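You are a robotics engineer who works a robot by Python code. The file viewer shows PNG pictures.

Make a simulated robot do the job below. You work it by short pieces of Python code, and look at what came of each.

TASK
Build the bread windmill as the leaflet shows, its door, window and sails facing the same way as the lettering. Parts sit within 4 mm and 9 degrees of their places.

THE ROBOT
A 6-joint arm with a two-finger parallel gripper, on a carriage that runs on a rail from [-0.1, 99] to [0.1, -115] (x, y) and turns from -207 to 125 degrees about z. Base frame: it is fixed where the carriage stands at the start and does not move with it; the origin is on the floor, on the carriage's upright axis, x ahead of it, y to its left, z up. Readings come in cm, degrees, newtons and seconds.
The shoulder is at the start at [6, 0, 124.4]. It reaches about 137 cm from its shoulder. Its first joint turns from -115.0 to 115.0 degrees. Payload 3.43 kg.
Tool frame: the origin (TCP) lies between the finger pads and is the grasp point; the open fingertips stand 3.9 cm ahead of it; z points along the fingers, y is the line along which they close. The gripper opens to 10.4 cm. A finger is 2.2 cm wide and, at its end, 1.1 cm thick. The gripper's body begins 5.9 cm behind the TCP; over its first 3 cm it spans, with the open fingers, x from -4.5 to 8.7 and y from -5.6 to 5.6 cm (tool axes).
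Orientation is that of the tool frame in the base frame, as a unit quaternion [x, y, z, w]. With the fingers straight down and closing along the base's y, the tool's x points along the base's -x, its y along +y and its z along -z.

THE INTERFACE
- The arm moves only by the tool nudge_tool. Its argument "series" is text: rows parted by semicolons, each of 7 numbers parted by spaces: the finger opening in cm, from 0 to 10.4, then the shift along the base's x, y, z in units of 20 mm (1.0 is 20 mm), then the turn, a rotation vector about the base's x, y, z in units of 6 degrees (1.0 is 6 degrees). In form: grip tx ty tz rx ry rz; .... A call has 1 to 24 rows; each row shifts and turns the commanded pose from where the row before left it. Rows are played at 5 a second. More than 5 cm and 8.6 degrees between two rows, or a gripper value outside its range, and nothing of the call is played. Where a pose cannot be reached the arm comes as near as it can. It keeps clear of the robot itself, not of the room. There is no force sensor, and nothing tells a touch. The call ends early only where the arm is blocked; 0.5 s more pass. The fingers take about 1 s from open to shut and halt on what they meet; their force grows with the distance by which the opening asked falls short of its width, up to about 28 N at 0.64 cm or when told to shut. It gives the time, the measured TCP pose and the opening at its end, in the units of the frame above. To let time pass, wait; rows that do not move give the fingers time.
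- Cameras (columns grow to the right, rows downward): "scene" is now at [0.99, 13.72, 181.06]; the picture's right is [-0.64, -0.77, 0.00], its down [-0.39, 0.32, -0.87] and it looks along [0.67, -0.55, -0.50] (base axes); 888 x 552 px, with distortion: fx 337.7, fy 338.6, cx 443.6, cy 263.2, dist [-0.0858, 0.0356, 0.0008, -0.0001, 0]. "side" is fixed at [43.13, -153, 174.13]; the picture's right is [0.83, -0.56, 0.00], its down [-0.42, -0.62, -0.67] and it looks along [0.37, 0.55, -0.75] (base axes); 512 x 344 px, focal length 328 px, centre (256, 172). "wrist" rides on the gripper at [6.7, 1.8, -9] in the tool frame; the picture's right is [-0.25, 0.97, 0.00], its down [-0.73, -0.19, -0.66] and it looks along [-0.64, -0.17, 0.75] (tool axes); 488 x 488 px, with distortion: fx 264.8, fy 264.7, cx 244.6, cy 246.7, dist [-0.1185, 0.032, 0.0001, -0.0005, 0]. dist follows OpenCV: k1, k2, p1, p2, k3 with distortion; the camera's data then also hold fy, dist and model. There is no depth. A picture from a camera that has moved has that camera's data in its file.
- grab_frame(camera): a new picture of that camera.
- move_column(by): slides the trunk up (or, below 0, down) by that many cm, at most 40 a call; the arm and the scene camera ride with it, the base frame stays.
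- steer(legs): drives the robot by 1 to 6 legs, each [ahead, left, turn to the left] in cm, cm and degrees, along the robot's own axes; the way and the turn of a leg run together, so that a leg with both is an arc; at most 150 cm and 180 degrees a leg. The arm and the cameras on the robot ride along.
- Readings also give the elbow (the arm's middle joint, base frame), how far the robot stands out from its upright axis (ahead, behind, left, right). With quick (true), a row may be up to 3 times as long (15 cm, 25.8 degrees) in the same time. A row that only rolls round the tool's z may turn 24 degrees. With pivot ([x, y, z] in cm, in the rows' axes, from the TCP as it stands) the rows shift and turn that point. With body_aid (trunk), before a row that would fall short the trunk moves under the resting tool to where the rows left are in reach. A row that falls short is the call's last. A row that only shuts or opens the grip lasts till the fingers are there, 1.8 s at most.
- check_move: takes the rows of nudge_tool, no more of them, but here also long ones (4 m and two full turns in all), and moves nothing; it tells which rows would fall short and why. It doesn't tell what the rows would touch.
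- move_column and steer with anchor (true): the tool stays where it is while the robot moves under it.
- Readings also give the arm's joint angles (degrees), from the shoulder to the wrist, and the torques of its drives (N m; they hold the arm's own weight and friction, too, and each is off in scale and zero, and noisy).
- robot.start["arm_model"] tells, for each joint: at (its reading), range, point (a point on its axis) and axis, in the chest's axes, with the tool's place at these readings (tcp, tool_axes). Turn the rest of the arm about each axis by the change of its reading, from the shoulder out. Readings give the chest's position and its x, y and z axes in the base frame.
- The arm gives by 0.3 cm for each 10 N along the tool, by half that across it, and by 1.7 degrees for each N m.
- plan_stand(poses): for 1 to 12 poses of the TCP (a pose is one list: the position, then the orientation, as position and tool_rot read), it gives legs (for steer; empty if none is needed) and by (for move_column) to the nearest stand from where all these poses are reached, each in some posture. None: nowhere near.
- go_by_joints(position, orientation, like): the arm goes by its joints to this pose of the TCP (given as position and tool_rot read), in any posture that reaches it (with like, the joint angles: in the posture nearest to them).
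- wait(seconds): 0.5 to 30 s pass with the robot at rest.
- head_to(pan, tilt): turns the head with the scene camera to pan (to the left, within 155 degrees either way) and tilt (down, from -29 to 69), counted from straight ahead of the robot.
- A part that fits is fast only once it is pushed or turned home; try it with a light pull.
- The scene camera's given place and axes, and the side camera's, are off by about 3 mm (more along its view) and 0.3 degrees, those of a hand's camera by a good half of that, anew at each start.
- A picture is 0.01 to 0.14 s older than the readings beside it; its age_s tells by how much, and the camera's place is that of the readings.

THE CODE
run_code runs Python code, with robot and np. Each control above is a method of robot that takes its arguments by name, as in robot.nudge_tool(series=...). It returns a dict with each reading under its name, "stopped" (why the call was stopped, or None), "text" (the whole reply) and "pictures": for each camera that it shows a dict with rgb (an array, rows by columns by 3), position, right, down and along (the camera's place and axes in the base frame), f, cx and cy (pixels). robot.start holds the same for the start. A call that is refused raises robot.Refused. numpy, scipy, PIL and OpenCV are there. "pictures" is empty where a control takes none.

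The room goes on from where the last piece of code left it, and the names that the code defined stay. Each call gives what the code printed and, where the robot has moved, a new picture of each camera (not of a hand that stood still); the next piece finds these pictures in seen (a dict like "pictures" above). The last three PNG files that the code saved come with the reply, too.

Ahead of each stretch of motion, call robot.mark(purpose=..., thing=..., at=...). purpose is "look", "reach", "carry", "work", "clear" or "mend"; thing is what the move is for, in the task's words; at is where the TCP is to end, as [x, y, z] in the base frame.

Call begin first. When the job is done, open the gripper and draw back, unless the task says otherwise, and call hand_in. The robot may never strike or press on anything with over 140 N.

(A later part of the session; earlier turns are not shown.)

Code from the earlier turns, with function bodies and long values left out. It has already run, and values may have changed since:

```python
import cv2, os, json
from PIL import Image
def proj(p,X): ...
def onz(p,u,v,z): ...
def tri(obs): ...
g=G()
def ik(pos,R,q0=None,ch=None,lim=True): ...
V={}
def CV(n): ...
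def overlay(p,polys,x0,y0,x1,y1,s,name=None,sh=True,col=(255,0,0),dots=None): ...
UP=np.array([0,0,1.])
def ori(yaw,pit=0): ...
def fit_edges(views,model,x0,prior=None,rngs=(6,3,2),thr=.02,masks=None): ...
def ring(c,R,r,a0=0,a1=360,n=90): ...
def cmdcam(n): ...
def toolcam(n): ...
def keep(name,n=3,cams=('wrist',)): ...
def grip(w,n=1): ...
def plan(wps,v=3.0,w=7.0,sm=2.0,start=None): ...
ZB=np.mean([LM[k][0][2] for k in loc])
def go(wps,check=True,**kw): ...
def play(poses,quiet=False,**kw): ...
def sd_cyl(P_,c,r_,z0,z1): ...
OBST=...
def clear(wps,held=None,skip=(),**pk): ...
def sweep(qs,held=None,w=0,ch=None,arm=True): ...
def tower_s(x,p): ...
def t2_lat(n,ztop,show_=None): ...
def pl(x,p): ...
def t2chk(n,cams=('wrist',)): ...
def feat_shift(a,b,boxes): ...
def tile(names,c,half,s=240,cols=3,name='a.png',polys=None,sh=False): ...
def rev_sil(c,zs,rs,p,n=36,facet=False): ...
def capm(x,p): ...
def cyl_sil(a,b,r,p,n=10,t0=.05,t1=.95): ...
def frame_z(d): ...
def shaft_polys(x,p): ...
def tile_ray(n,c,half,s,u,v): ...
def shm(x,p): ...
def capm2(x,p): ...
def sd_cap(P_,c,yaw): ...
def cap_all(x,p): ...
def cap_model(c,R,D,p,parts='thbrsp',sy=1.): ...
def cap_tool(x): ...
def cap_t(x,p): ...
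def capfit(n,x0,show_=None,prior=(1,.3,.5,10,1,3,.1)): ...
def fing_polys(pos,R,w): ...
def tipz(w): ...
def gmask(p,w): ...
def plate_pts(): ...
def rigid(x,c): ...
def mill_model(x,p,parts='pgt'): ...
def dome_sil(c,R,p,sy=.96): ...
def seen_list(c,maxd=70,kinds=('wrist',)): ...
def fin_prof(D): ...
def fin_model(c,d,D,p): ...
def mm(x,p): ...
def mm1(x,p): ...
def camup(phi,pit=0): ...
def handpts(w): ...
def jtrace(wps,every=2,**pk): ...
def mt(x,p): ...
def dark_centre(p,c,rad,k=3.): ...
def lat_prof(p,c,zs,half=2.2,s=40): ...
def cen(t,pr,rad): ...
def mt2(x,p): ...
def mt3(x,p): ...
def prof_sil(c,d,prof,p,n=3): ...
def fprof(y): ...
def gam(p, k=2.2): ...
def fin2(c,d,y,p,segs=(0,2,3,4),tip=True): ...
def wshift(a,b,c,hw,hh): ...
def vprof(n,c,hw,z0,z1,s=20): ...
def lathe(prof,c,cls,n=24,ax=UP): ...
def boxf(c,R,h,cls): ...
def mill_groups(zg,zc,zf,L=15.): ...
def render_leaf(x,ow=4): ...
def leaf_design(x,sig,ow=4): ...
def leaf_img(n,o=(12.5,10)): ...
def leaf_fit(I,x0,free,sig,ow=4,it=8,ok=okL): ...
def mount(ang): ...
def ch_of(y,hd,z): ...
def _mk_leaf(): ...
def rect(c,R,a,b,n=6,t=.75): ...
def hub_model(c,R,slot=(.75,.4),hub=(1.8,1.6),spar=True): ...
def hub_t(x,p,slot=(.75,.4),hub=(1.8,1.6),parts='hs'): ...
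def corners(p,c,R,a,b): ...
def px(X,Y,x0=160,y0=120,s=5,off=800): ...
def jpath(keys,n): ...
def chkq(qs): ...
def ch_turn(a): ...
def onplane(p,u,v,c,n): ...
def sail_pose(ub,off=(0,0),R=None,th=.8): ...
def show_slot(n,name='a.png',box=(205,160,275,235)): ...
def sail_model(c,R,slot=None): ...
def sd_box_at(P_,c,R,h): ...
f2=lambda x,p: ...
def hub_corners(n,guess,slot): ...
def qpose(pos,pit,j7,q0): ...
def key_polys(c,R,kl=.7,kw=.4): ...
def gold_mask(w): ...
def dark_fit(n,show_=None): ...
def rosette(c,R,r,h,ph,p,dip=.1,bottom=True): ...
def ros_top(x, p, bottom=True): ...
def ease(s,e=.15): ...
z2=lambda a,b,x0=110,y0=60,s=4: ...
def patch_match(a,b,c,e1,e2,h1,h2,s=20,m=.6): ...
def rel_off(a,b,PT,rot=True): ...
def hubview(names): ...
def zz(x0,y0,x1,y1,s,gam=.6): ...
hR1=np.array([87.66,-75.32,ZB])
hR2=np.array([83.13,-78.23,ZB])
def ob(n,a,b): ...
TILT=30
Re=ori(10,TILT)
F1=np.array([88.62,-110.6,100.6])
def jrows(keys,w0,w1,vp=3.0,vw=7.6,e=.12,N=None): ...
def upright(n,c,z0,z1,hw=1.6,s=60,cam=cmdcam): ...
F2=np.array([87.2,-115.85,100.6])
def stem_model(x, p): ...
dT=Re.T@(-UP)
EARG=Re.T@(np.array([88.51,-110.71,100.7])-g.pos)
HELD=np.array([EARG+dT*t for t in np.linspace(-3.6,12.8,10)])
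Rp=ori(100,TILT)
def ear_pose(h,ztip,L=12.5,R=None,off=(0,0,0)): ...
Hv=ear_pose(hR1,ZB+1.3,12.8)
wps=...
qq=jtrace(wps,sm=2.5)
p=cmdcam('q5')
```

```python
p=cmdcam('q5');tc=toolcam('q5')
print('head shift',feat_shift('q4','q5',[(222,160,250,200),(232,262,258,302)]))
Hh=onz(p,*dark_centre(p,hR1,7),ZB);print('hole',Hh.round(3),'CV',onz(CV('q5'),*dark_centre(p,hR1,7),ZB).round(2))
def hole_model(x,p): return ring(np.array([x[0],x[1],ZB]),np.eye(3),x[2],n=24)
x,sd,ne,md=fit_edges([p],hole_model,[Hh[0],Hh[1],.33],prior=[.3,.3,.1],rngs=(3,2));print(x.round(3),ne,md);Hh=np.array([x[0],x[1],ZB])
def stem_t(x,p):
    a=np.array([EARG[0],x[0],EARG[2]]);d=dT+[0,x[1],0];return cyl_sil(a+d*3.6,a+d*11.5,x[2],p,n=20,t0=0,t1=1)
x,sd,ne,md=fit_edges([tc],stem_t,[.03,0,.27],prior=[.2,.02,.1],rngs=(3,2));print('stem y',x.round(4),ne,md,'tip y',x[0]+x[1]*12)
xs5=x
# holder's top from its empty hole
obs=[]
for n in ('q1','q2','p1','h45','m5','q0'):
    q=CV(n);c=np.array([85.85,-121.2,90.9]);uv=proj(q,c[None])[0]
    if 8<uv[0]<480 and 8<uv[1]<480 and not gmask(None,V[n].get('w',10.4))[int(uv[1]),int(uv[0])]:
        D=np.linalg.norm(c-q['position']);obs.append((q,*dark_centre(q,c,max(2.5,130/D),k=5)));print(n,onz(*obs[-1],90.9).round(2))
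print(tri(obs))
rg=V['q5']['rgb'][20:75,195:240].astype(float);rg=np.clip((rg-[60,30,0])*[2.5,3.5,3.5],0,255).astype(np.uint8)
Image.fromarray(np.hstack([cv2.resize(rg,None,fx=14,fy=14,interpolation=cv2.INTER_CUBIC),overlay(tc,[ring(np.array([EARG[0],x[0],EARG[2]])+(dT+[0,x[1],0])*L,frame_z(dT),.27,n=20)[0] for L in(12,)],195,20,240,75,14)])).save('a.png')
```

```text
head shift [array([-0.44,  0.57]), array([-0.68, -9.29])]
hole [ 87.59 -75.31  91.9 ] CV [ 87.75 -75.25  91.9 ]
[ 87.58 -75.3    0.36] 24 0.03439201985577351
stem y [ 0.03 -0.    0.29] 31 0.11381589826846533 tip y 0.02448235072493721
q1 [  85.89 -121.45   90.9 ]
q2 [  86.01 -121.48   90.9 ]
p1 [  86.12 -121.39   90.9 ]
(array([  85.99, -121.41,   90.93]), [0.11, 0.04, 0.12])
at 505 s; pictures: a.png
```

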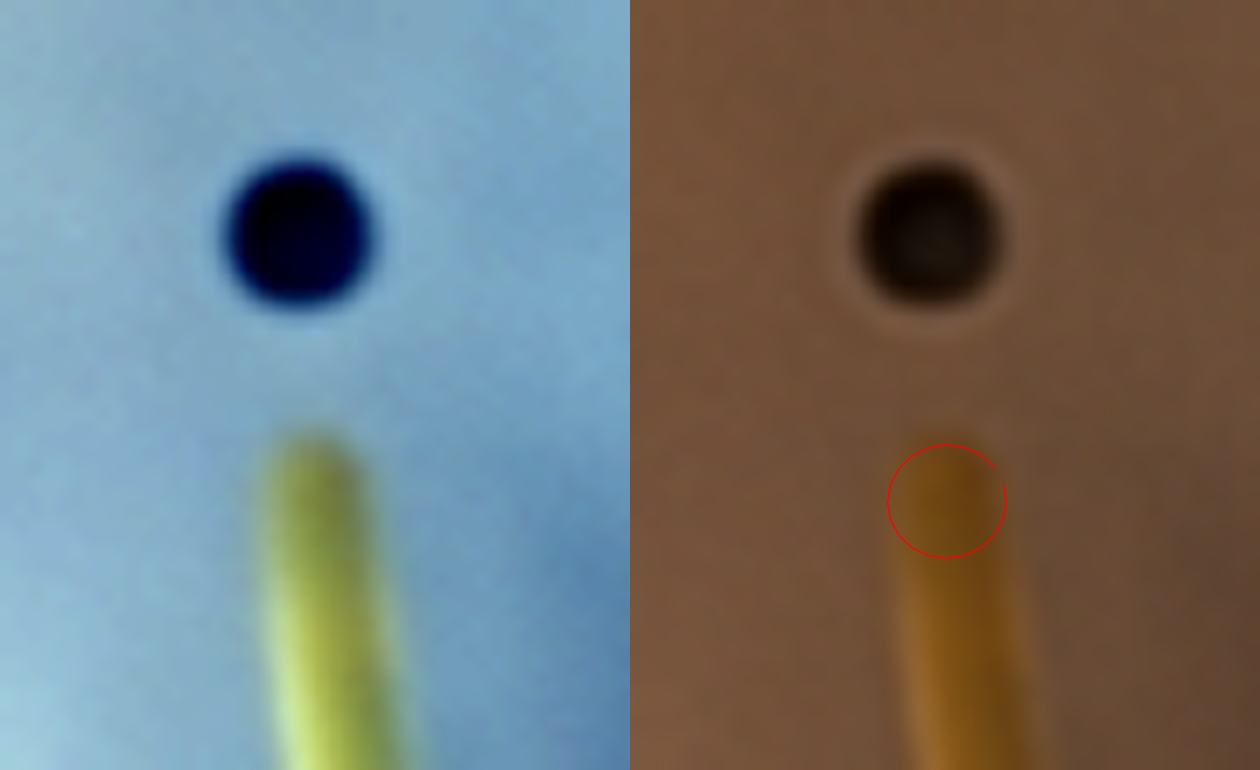

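```python
def norm_crop(n,x0,y0,x1,y1,s):
    c=V[n]['rgb'][y0:y1,x0:x1].astype(float);k=110/np.mean(V[n]['rgb'][175:200,228:242,0]);c=np.clip(c*k,0,255)
    c=(255*(c/255)**.7).astype(np.uint8);return cv2.resize(c,None,fx=s,fy=s,interpolation=cv2.INTER_CUBIC)
im=np.hstack([norm_crop(n,215,155,270,310,8) for n in('q4','q5')])
for y in range(0,im.shape[0],80): im[y,::3]=(0,0,255)
Image.fromarray(im).save('a.png')
print(feat_shift('q4','q5',[(226,176,245,200),(228,195,248,235),(236,255,254,286)]))
```

```text
[array([-0.31,  0.39]), array([-0.02,  0.07]), array([ 0.65, -1.43])]
at 505 s; pictures: a.png
```

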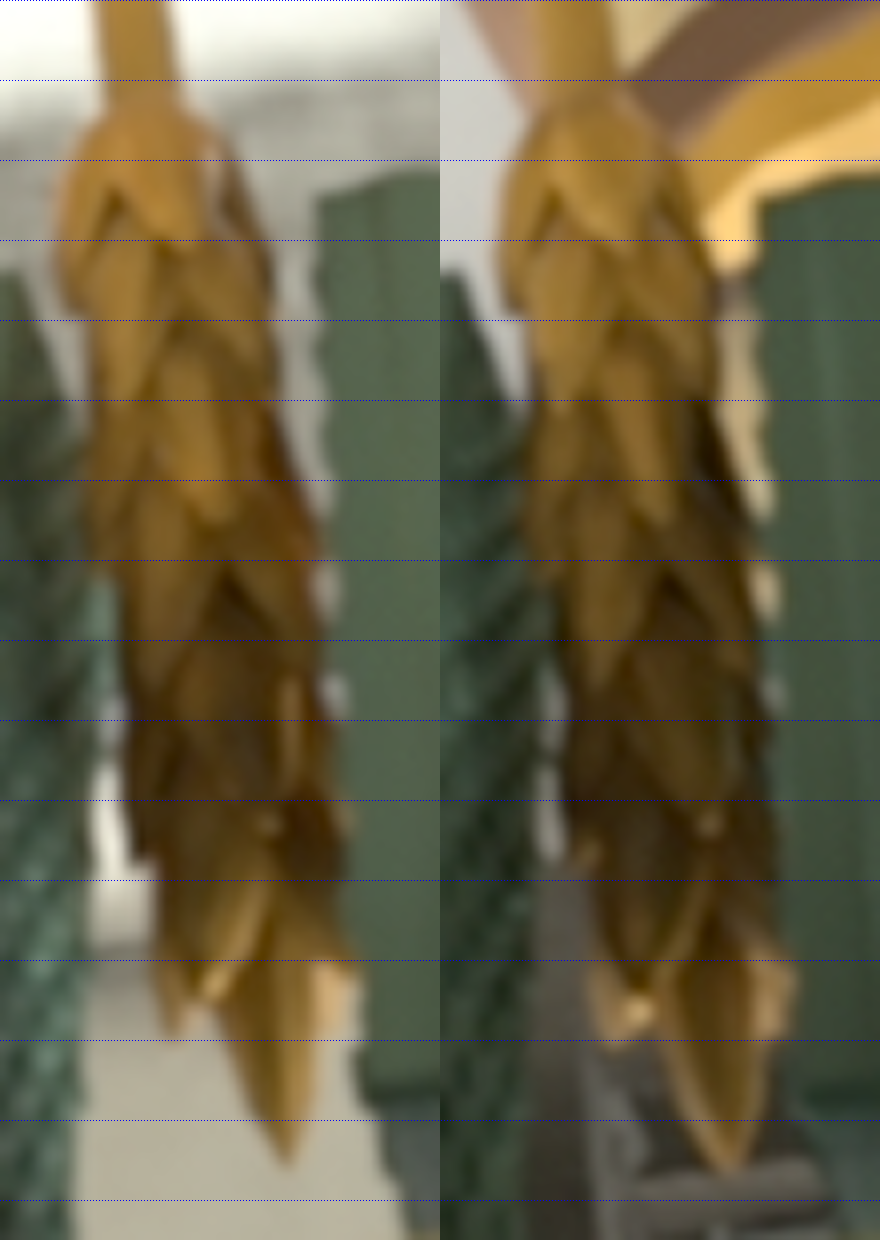

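```python
LE=12.4
go([(ear_pose(Hh,ZB+.4,LE),Rp,None,.6)],sm=1)
keep('q6',5)
def hole_look(n,h,z=ZB):
    p=cmdcam(n);P0,R0=V[n]['cmd']
    tip=P0+R0@(EARG+dT*(LE-.28));uv=proj(p,h[None])[0].round().astype(int)
    x0,y0=uv[0]-22,max(0,uv[1]-20)
    rg=V[n]['rgb'][y0:y0+55,x0:x0+45].astype(float);rg=np.clip((rg-[40,20,0])*[2.,2.5,2.5],0,255).astype(np.uint8)
    return np.hstack([cv2.resize(rg,None,fx=12,fy=12,interpolation=cv2.INTER_CUBIC),overlay(p,[ring(np.array([h[0],h[1],z]),np.eye(3),.36,n=24)[0],ring(tip,np.eye(3),.28,n=24)[0]],x0,y0,x0+45,y0+55,12)])
Image.fromarray(hole_look('q6',Hh)).save('a.png')
```

```text
t 506.7 pos [87.64, -75.48, 105.24] err [ 0.01 -0.1   0.23] rot err [ 0.1   0.02 -0.01] grip 1.7 J [-9.8, 35.3, 0.0, 78.6, 33.1, 65.6, -96.1] stopped None
q6 pic-cmd [ 0.16 -0.1   0.16] [0.02 0.13 0.14]
at 507 s; pictures: scene, wrist, side, a.png
```

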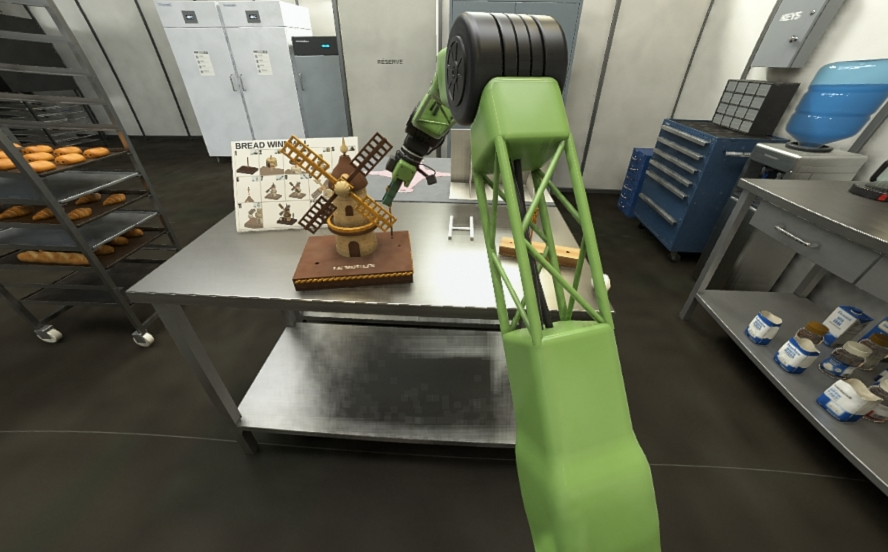

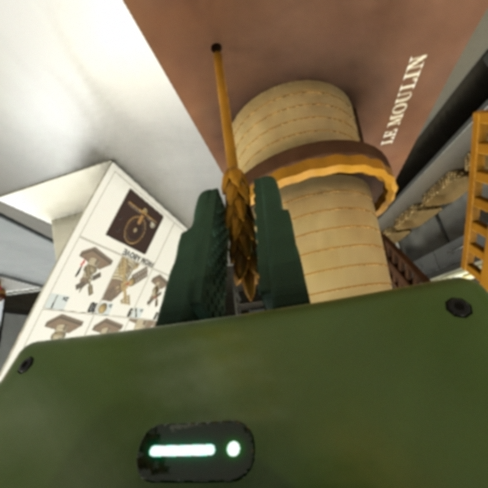

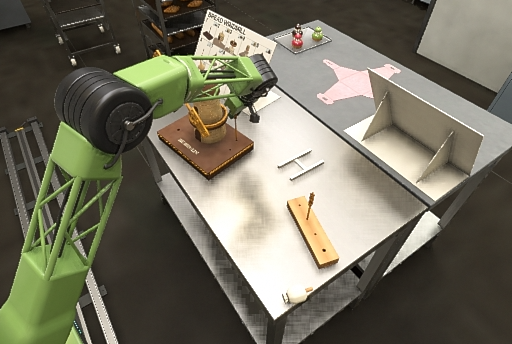

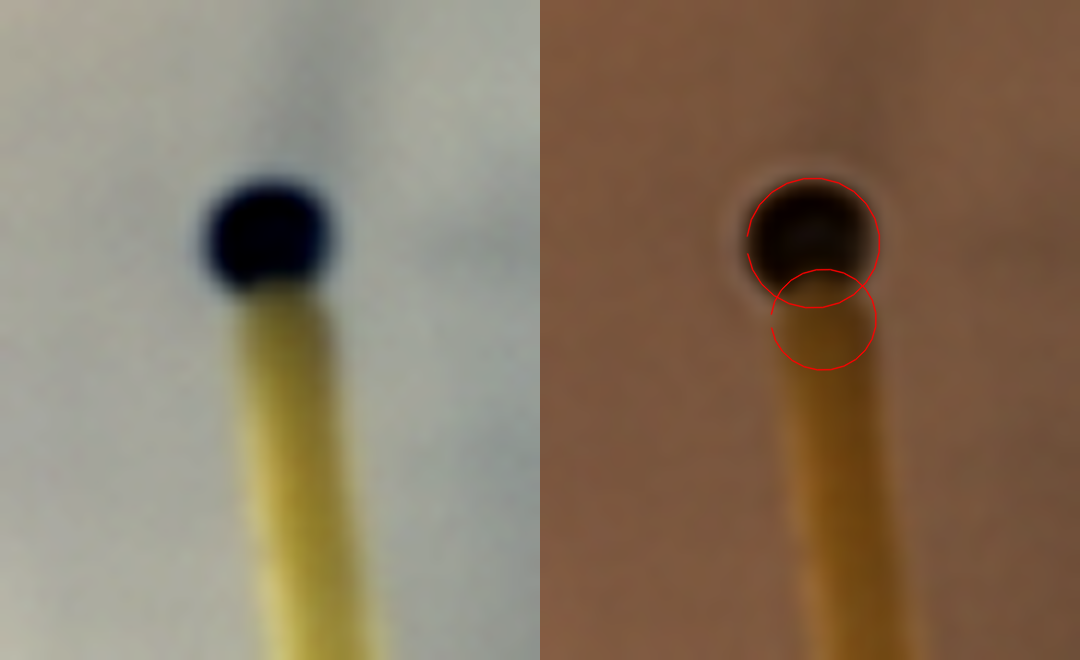

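```python
Hh2=Hh-Rp[:,1]*.03
go([(ear_pose(Hh2,ZB-.7,LE),Rp,None,.25)],sm=1)
keep('q7',5)
Image.fromarray(hole_look('q7',Hh2)).save('a.png')
tc=toolcam('q7');x,sd,ne,md=fit_edges([tc],lambda x,p:cyl_sil(np.array([EARG[0],x[0],EARG[2]])+(dT+[0,x[1],0])*3.6,np.array([EARG[0],x[0],EARG[2]])+(dT+[0,x[1],0])*10.8,x[2],p,n=20,t0=0,t1=1),[.03,0,.27],prior=[.2,.02,.1],rngs=(3,2));print(x.round(4).tolist())
print(feat_shift('q6','q7',[(226,176,245,200),(228,195,248,235),(236,255,254,286)]))
```

```text
t 508.0 pos [87.76, -75.34, 104.09] err [0.1  0.03 0.18] rot err [ 0.1   0.02 -0.01] grip 1.7 J [-9.8, 35.7, 0.0, 79.2, 33.3, 64.9, -96.7] stopped None
q7 pic-cmd [ 0.21 -0.04  0.22] [0.03 0.18 0.12]
[0.0563, -0.0043, 0.283]
[array([0.2 , 0.38]), array([0.04, 0.21]), array([-0.29, -0.01])]
at 508 s; pictures: scene, wrist, side, a.png
```

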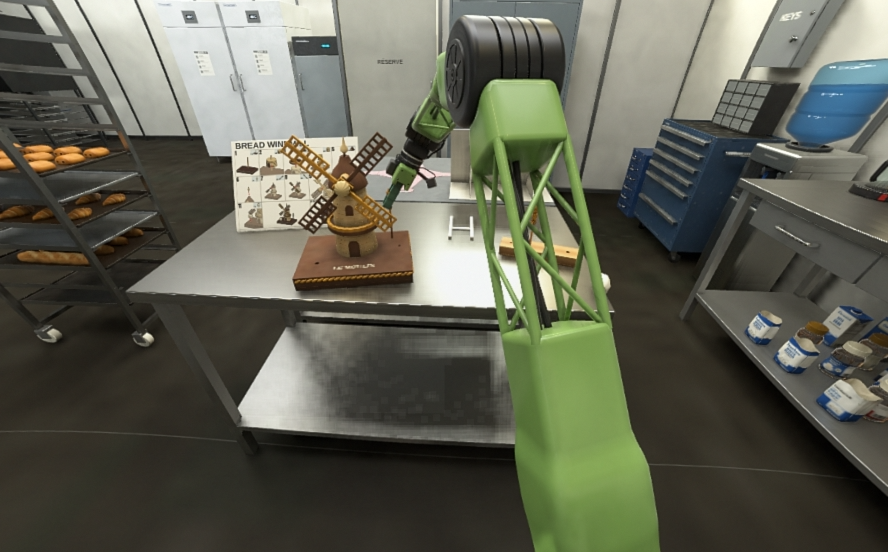

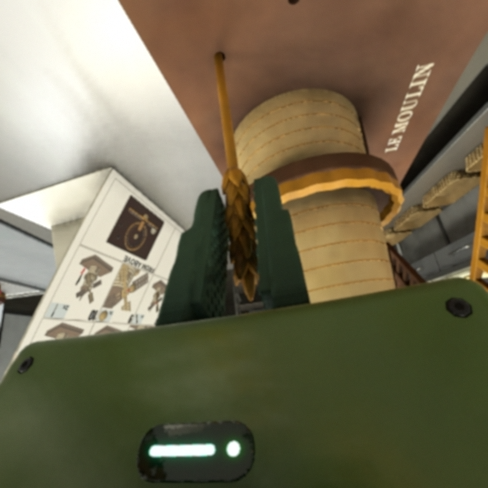

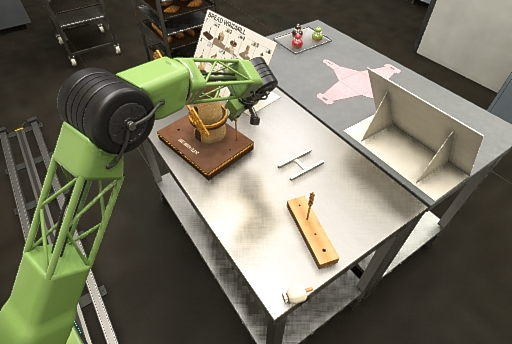

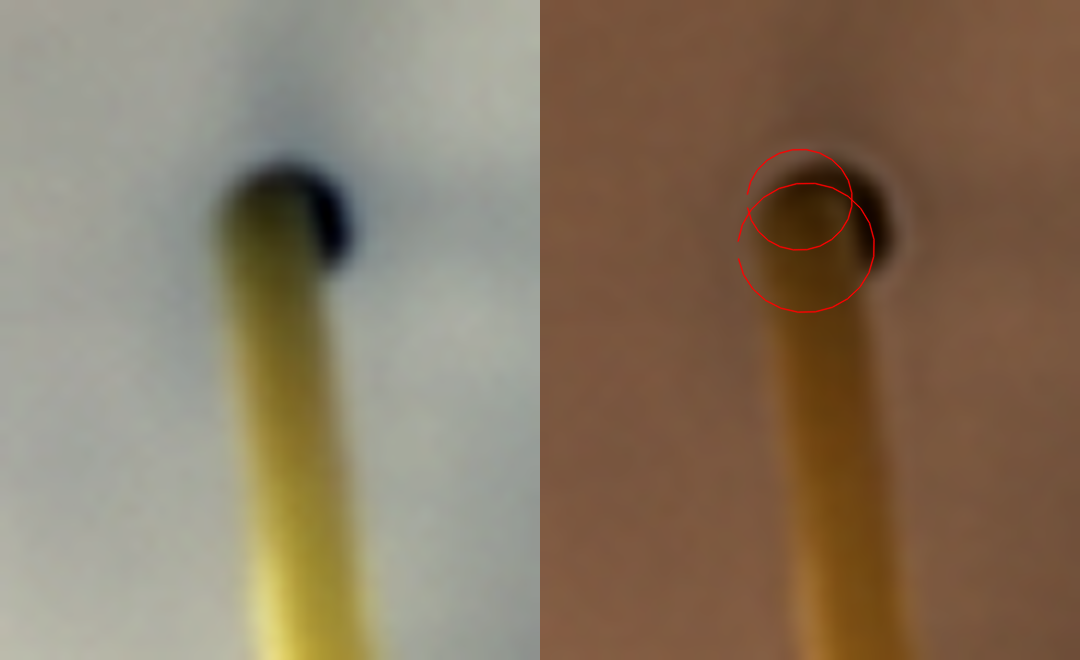

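```python
Hh3=Hh2+Rp[:,1]*.11
go([(ear_pose(Hh3,ZB-.72,LE),Rp,None,.06),(ear_pose(Hh3,ZB-1.0,LE),Rp,None,.15)],sm=.5)
keep('q8',5)
Image.fromarray(hole_look('q8',Hh3)).save('a.png')
def stem_y(n,l=10.5):
    tc=toolcam(n);x,sd,ne,md=fit_edges([tc],lambda x,p:cyl_sil(np.array([EARG[0],x[0],EARG[2]])+(dT+[0,x[1],0])*3.6,np.array([EARG[0],x[0],EARG[2]])+(dT+[0,x[1],0])*l,x[2],p,n=20,t0=0,t1=1),[.03,0,.27],prior=[.2,.02,.1],rngs=(3,2));print(n,x.round(4).tolist(),'tip y %.3f'%(x[0]+12*x[1]))
stem_y('q6');stem_y('q7');stem_y('q8')
print(feat_shift('q6','q8',[(226,176,245,200),(228,195,248,235),(236,255,254,286)]))
```

```text
t 509.1 pos [87.76, -75.4, 103.82] err [ 0.21 -0.01  0.21] rot err [ 0.1   0.02 -0.01] grip 1.7 J [-9.8, 35.7, 0.0, 79.6, 33.4, 64.5, -96.9] stopped None
q8 pic-cmd [ 0.19 -0.18  0.18] [0.11 0.12 0.11]
q6 [0.0426, -0.0038, 0.2796] tip y -0.003
q7 [0.0572, -0.0046, 0.2825] tip y 0.002
q8 [0.0547, -0.0042, 0.2829] tip y 0.005
[array([0.03, 0.04]), array([0.02, 0.57]), array([-0.01, -0.08])]
at 509 s; pictures: scene, wrist, side, a.png
```

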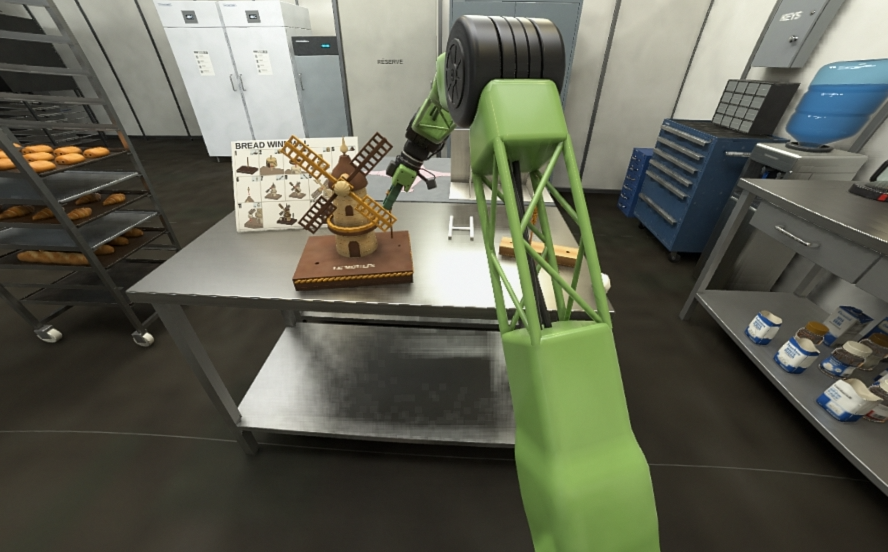

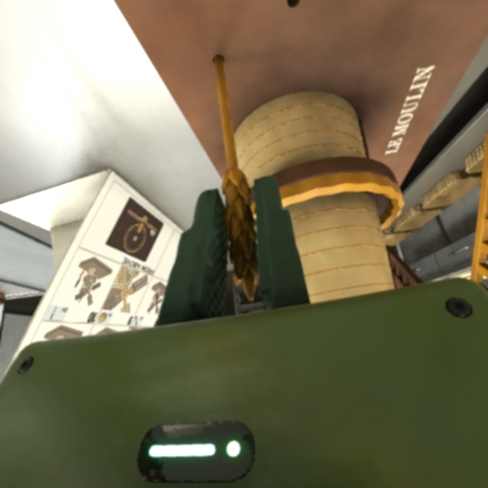

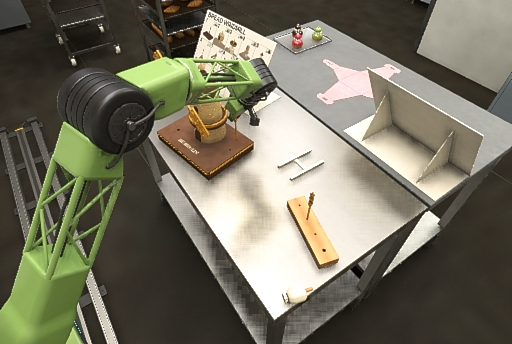

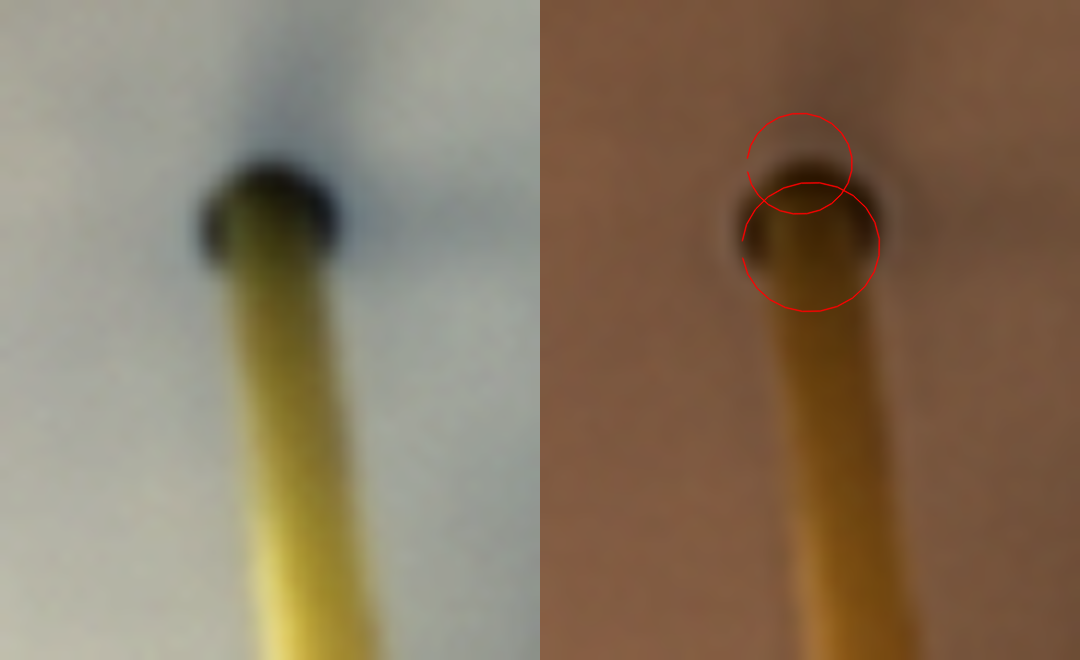

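```python
go([(ear_pose(Hh3,ZB-2.3,LE),Rp,None,.3)],sm=1)
keep('q9',5)
Image.fromarray(hole_look('q9',Hh3)).save('a.png')
stem_y('q9',9)
print(feat_shift('q8','q9',[(226,176,245,200),(228,195,248,235),(236,255,254,286)]))
im=np.hstack([norm_crop(n,215,155,270,310,6) for n in('q8','q9')])
for y in range(0,im.shape[0],60): im[y,::3]=(0,0,255)
Image.fromarray(im).save('b.png')
```

```text
t 510.6 pos [87.62, -75.4, 102.41] err [ 0.07 -0.01  0.1 ] rot err [ 0.1   0.02 -0.01] grip 1.7 J [-9.8, 36.2, 0.0, 80.4, 33.8, 63.4, -97.8] stopped None
q9 pic-cmd [ 0.29 -0.03  0.17] [0.05 0.1  0.08]
q9 [0.0634, -0.0052, 0.2841] tip y 0.001
[array([0.06, 0.31]), array([0.04, 0.12]), array([-0.13,  0.05])]
at 511 s; pictures: scene, wrist, side, a.png, b.png
```

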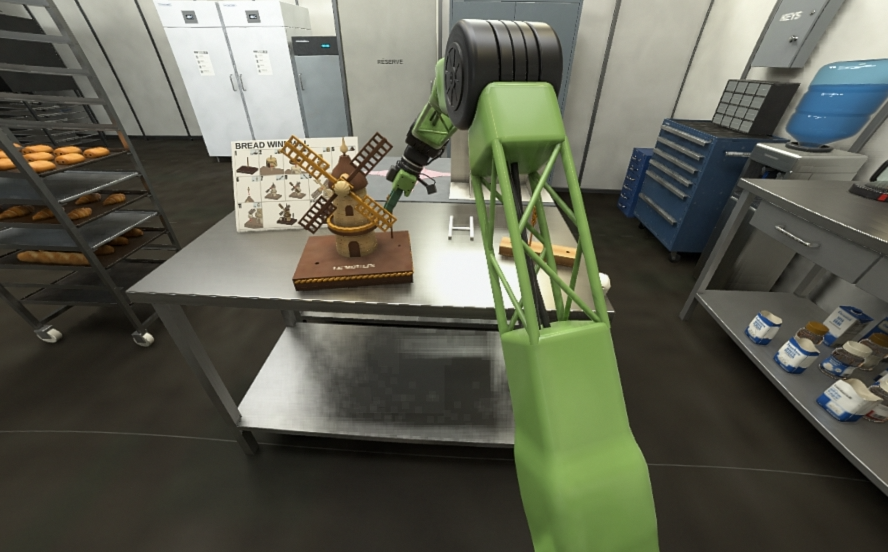

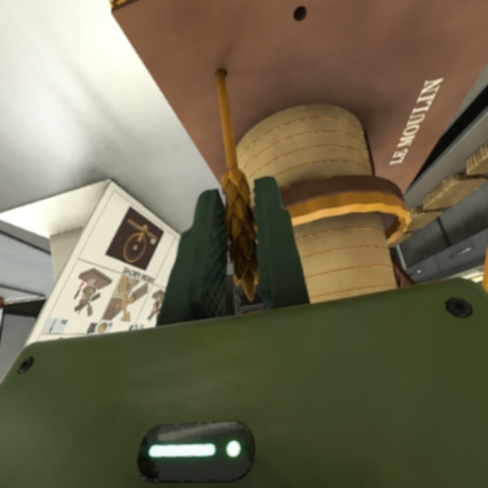

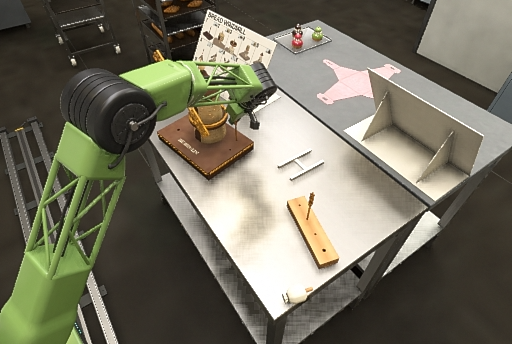

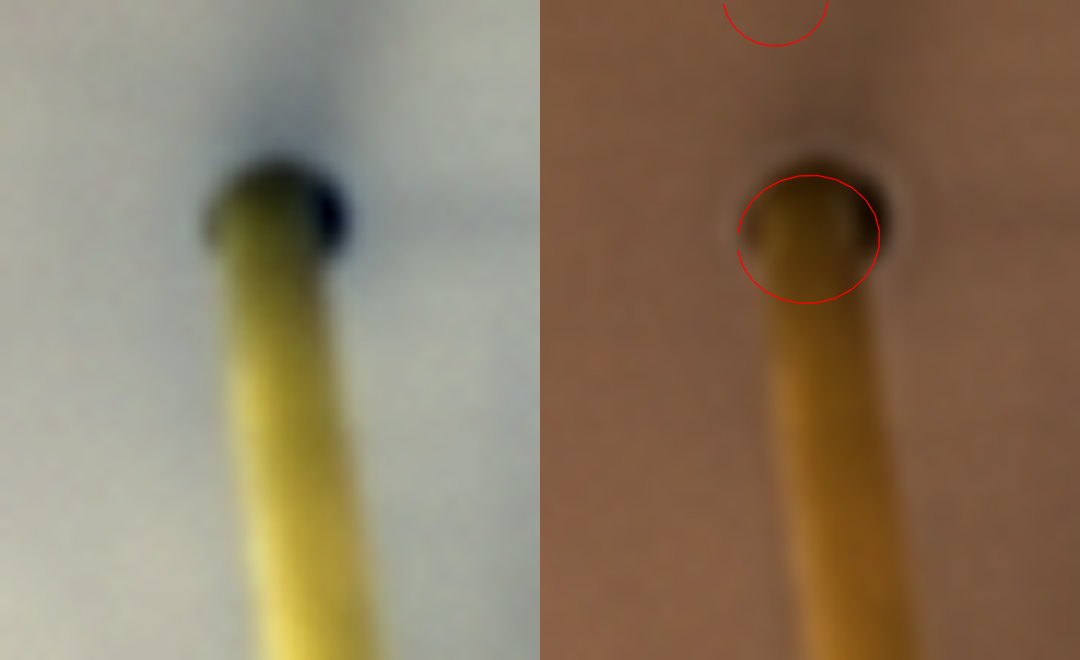

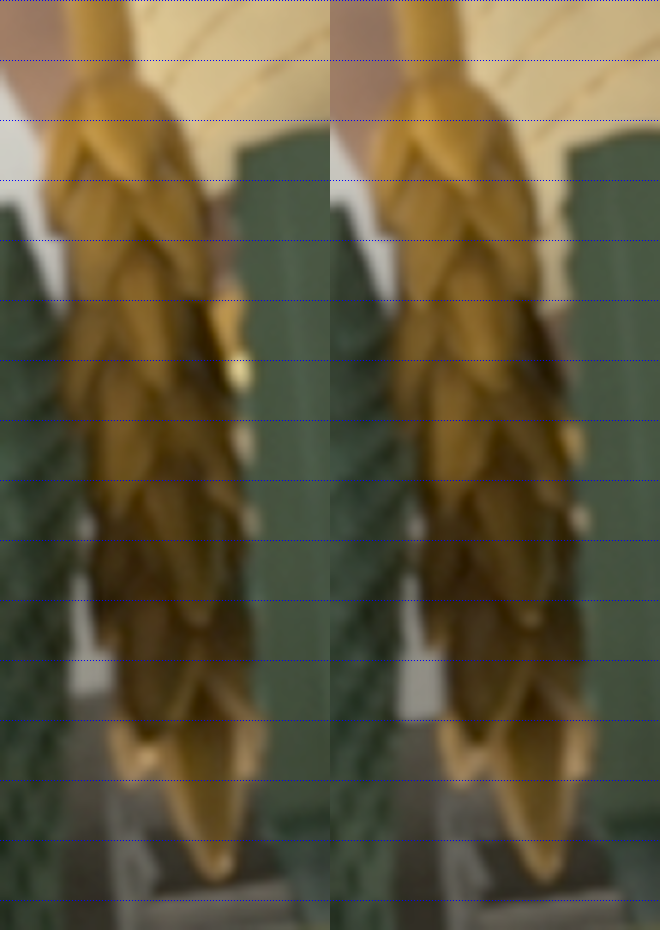

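```python
Hh4=Hh3+Rp[:,1]*.03
go([(ear_pose(Hh4,ZB-2.95,LE),Rp,None,.22)],sm=1)
keep('q10',5)
Image.fromarray(hole_look('q10',Hh4)).save('a.png')
stem_y('q10',8.5)
print(feat_shift('q9','q10',[(226,176,245,200),(228,195,248,235),(236,255,254,286)]))
im=np.hstack([norm_crop(n,215,155,270,310,6) for n in('q9','q10')])
for y in range(0,im.shape[0],60): im[y,::3]=(0,0,255)
Image.fromarray(im).save('b.png')
```

```text
t 511.7 pos [87.57, -75.38, 101.93] err [0.05 0.02 0.27] rot err [ 0.1   0.02 -0.01] grip 1.7 J [-9.8, 36.3, 0.0, 81.0, 34.0, 62.7, -98.2] stopped None
q10 pic-cmd [0.27 0.1  0.14] [0.1  0.06 0.  ]
q10 [0.0476, -0.0023, 0.288] tip y 0.020
[array([ 0.08, -0.28]), array([0.12, 0.32]), array([-0.3 , -0.11])]
at 512 s; pictures: scene, wrist, side, a.png, b.png
```

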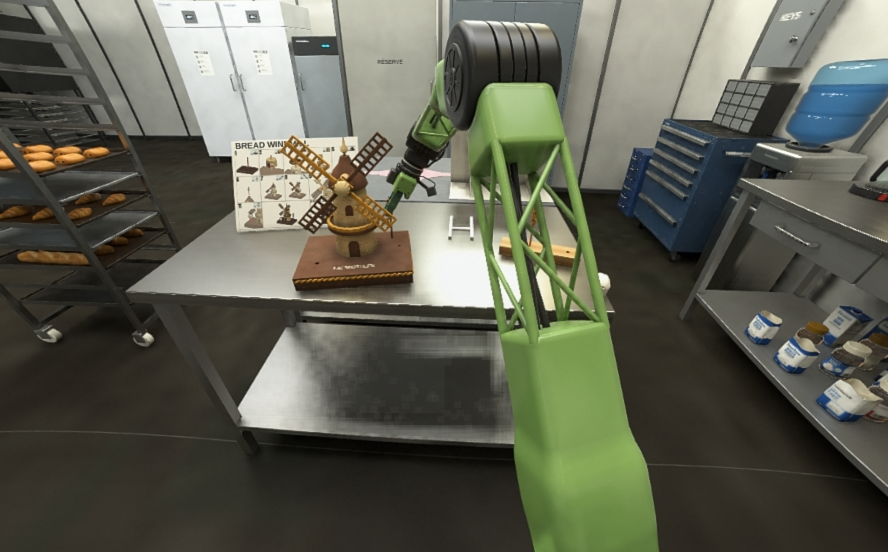

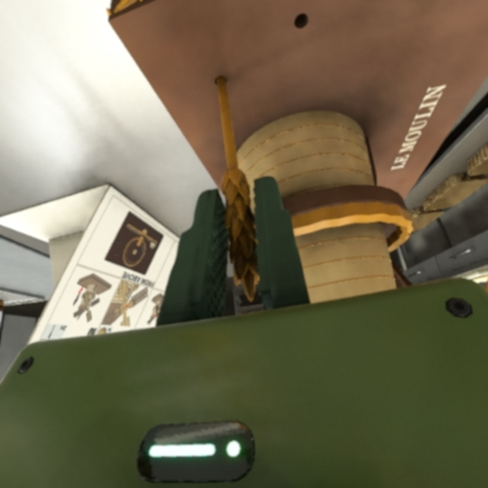

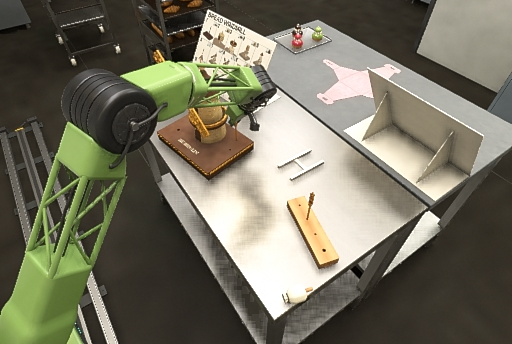

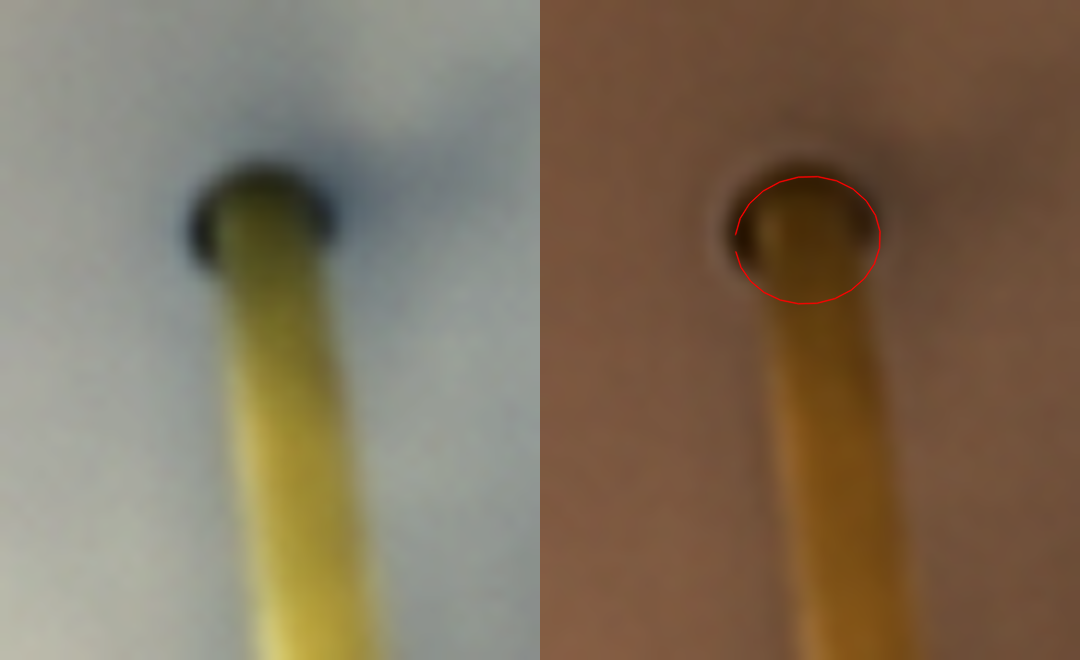

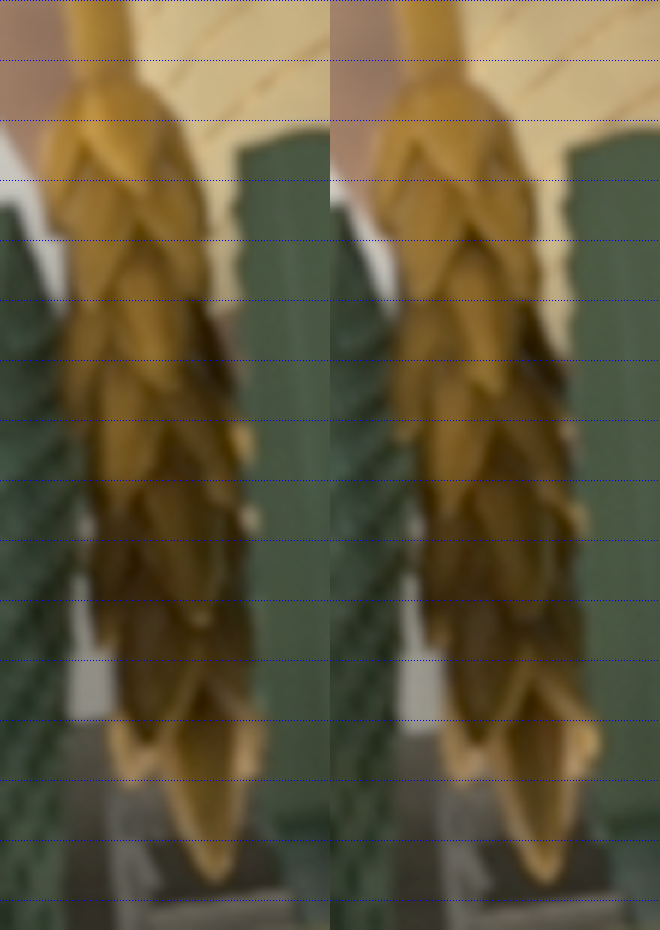

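```python
robot.mark(purpose='clear',thing='wheat ear',at=[float(x) for x in (g.pos-Rp[:,2]*8).round(1)])
play([(g.pos.copy(),Rp,2.1),(g.pos.copy(),Rp,2.6),(g.pos.copy(),Rp,2.6)])
keep('q11',5,cams=('wrist','side'))
im=np.hstack([norm_crop(n,205,60,280,320,4) for n in('q2','q10','q11')])
for y in range(0,im.shape[0],40): im[y,::3]=(0,0,255)
Image.fromarray(im).save('b.png')
a=upright('q2',np.array([88.5,-110.71,100]),90,105.5);b=upright('q10',np.array([*Hh4[:2],100]),90,105.5);c=upright('q11',np.array([*Hh4[:2],100]),90,105.5)
Image.fromarray(np.hstack([a,b,c])).save('a.png')
```

```text
t 512.9 pos [87.58, -75.37, 101.92] err [0.06 0.03 0.26] rot err [ 0.1   0.02 -0.01] grip 2.54 J [-9.8, 36.3, 0.0, 81.0, 34.0, 62.7, -98.2] stopped None
q11 pic-cmd [0.28 0.11 0.14] [0.1  0.06 0.  ]
at 513 s; pictures: scene, wrist, side, b.png, a.png
```

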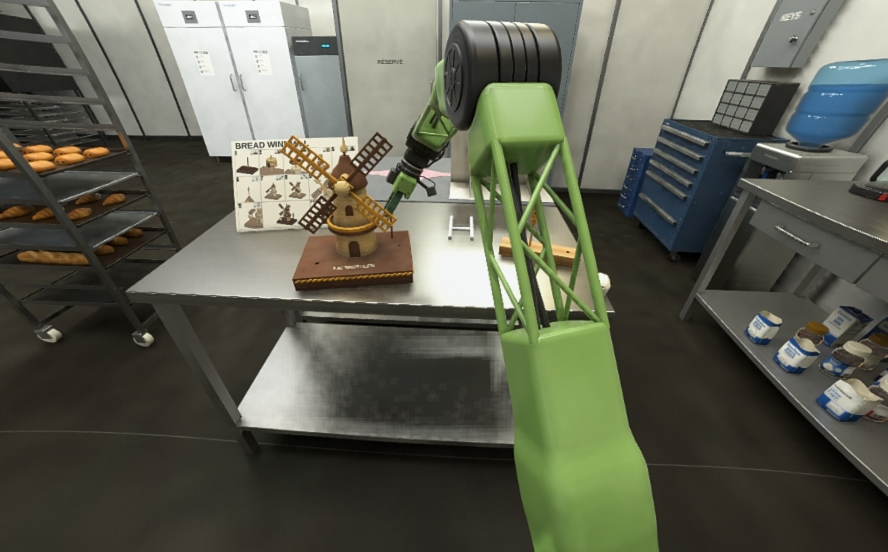

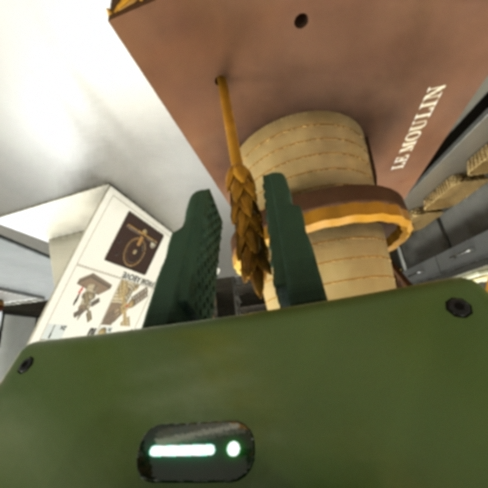

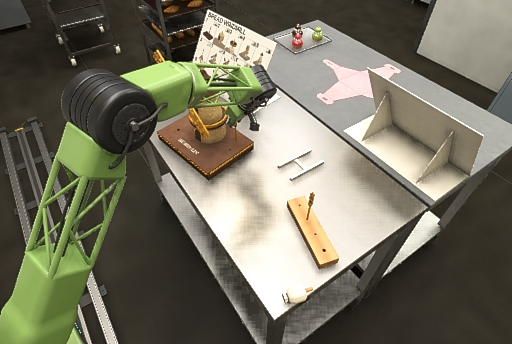

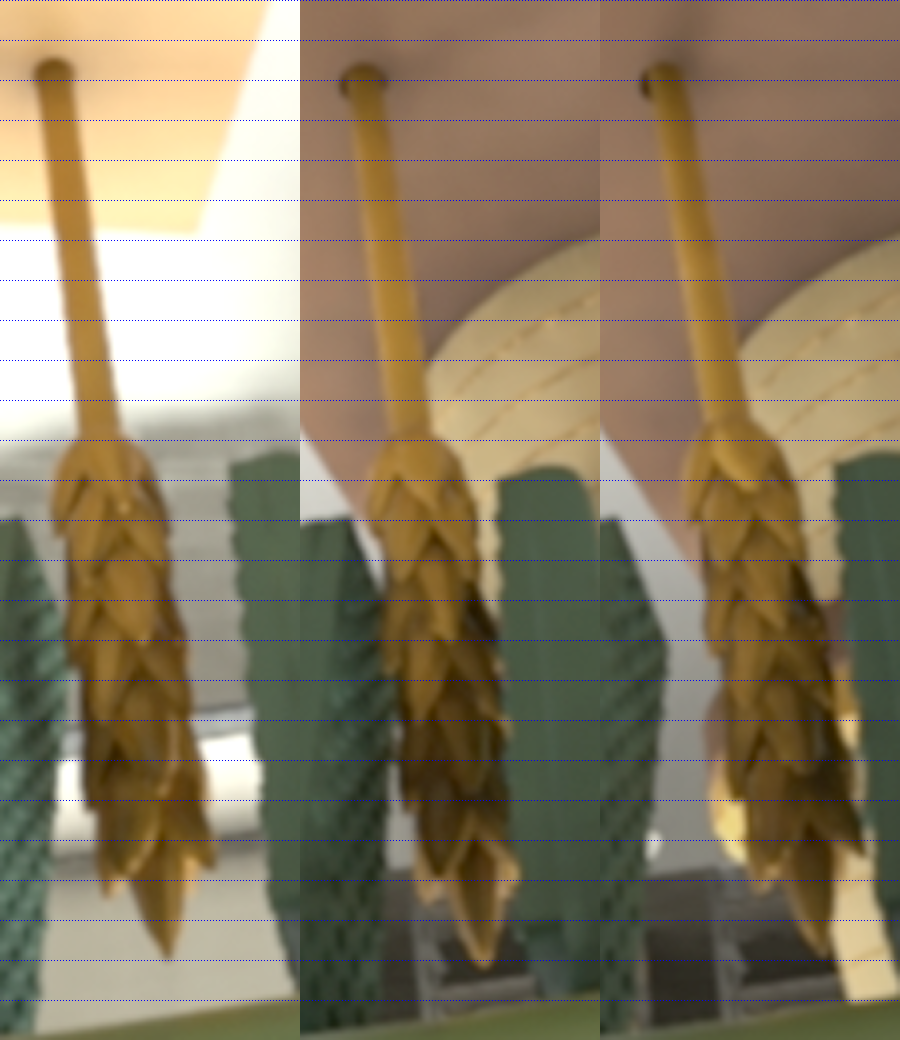

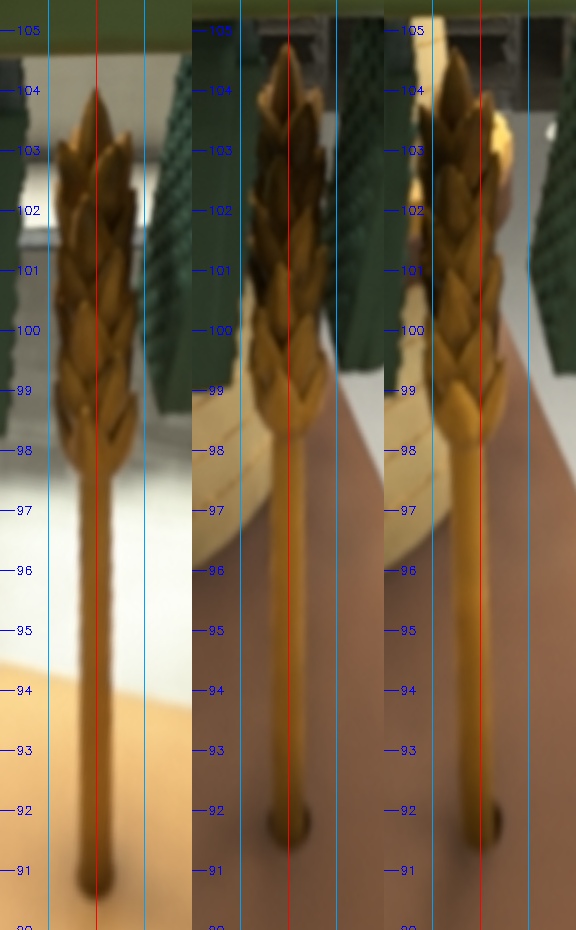

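```python
OBST['ear1']=lambda P_:sd_cyl(P_,hR1[:2]+[-.25,0],.9,91.9,104.9)
Re2=ori(5,TILT)
G2=np.array([87.10,-115.92,100.7])-Re2@np.array([0.05,.03,.3])
P0=g.pos.copy()
wps=[(P0-Rp[:,2]*.6+Rp[:,1]*.1,Rp,3.3,.6),(P0-Rp[:,2]*6.5+Rp[:,1]*.2,Rp,3.6,2.0),(np.array([87.5,-88,109.]),ori(82,TILT),3.8,3.2),(G2-Re2[:,2]*9+np.array([0,5,0]),ori(14,TILT),3.8,3.2),(G2-Re2[:,2]*6.5,Re2,3.8,2.5),(G2-Re2[:,2]*2.5,Re2,3.3,2),(G2,Re2,2.7,1.0)]
clear(wps,sm=2.5)
qq=jtrace(wps,sm=2.5)
_=sweep(qq,None,3.5)
```

```text
26 rows; clearance {'t1': (2.53, 0.0), 't2': (2.85, 0.0), 'cap': (3.89, 0.1), 'gallery': (0.94, 0.0), 'ear2': (-0.02, 4.2), 'ear1': (0.31, 0.0)}
0 [ 87.5 -75.5 101.8] [-10.  36.  81.  34.  63. -98.] 
2 [ 87.6 -76.5 103.5] [ -9.  35.  80.  33.  64. -98.] 
4 [ 87.8 -78.9 106.6] [ -8.  34.  79.  33.  67. -96.] 
6 [ 87.7 -84.1 108.3] [ -5.  31.  83.  33.  63. -92.] 
8 [ 87.1 -89.8 108.9] [ -1.  28.  88.  34.  57. -85.] 
10 [ 86.1 -94.6 108.9] [  1.  25.  94.  33.  49. -76.] 
12 [ 85.1 -99.4 108.9] [  4.  22.  98.  32.  42. -65.] 
14 [  84.  -104.2  108.8] [  6.  20. 102.  28.  35. -53.] 
16 [  83.1 -108.9  108.8] [  8.  18. 105.  21.  30. -37.] 
18 [  83.1 -113.5  107.8] [ 10.  18. 106.  14.  27. -23.] 
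20 [  84.6 -116.   105.2] [ 11.  20. 106.  11.  24. -18.] 
22 [  86.1 -116.   102.5] [ 11.  23. 106.  11.  22. -18.] 
24 [  86.9 -116.   101.2] [ 11.  24. 106.  12.  21. -18.] 
25 [  87. -116.  101.] [ 11.  24. 106.  12.  20. -18.] 
{'table': (10.2, 25), 'base': (7.0, 0), 'post': (7.2, 0), 't1': (2.4, 0), 't2': (2.8, 0), 'holder': (7.2, 25), 'cap': (3.9, 0), 'gallery': (0.8, 0), 'finial': (11.3, 0), 'dsail': (2.6, 0), 'gsail': (6.8, 0), 'button': (12.9, 0), 'ear2': (0.6, 19), 'ear1': (0.8, 3)}
at 513 s; pictures: none, as the robot has not moved
```

```python
wps=[(P0-Rp[:,2]*.6+Rp[:,1]*.1,Rp,3.4,.6),(P0-Rp[:,2]*6.5+Rp[:,1]*.2,Rp,3.6,2.4),(np.array([87.3,-90,109.5]),ori(78,TILT),3.8,4),(G2-Re2[:,2]*10.5+np.array([0,3.5,0]),ori(12,TILT),3.8,4),(G2-Re2[:,2]*8.5,Re2,3.8,2.5),(G2-Re2[:,2]*2.2,Re2,3.5,2.4),(G2,Re2,2.7,1.2)]
m=clear(wps,sm=2,w=8.2)
_=sweep([ik(p_,R_,qq[min(i,25)])[0] for i,(p_,R_,w_) in enumerate(plan(wps,sm=2,w=8.2))],None,3.5)
```

```text
23 rows; clearance {'t1': (2.53, 0.0), 't2': (2.85, 0.0), 'cap': (3.89, 0.1), 'gallery': (0.94, 0.0), 'ear2': (0.41, 5.6), 'ear1': (0.31, 0.0)}
{'table': (10.2, 22), 'base': (7.0, 0), 'post': (7.2, 0), 't1': (2.4, 0), 't2': (2.8, 0), 'holder': (7.2, 22), 'cap': (3.9, 0), 'gallery': (0.9, 0), 'finial': (11.3, 0), 'dsail': (2.6, 0), 'gsail': (6.8, 0), 'button': (12.9, 0), 'ear2': (0.8, 18), 'ear1': (0.8, 0)}
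at 513 s; pictures: none, as the robot has not moved
```

```python
robot.mark(purpose='reach',thing='second wheat ear',at=[float(x) for x in G2.round(1)])
go(wps,sm=2,w=8.2)
keep('r1',5,cams=('wrist','side','scene'))
p=cmdcam('r1')
X=onz(p,*dark_centre(p,np.array([F2[0],F2[1],90.9]),4.5),90.9)
x,sd,ne,md=fit_edges([p],stem_model,[X[0],X[1],0,0,.28],prior=[.1,.3,.01,.05,.1],rngs=(4,2,2))
print(X.round(2),np.round(x*[1,1,57.3,57.3,1],3).tolist(),'tool',(Re2.T@(np.array([x[0]+x[2]*9.8,x[1]+x[3]*9.8,100.7])-g.pos)).round(2))
a=upright('r1',np.array([x[0],x[1],100]),90,105.5);b=upright('q2',np.array([88.5,-110.71,100]),90,105.5)
c=cv2.resize(V['r1_side']['rgb'][85:163,205:265],(715,930),interpolation=cv2.INTER_CUBIC)
Image.fromarray(np.hstack([a,b,c])).save('a.png')
```

```text
t 518.2 pos [87.07, -116.04, 101.42] err [ 0.07 -0.08  0.44] rot err [0.06 0.29 0.48] grip 2.62 J [11.4, 23.8, 0.0, 105.9, 12.5, 21.2, -19.4] stopped None
r1 pic-cmd [ 0.02 -0.09  0.35] [0.27 0.14 0.51]
[  86.99 -116.06   90.9 ] [86.99, -116.062, -0.049, 0.132, 0.28] tool [ 0.16 -0.08  0.24]
at 518 s; pictures: scene, wrist, side, a.png
```

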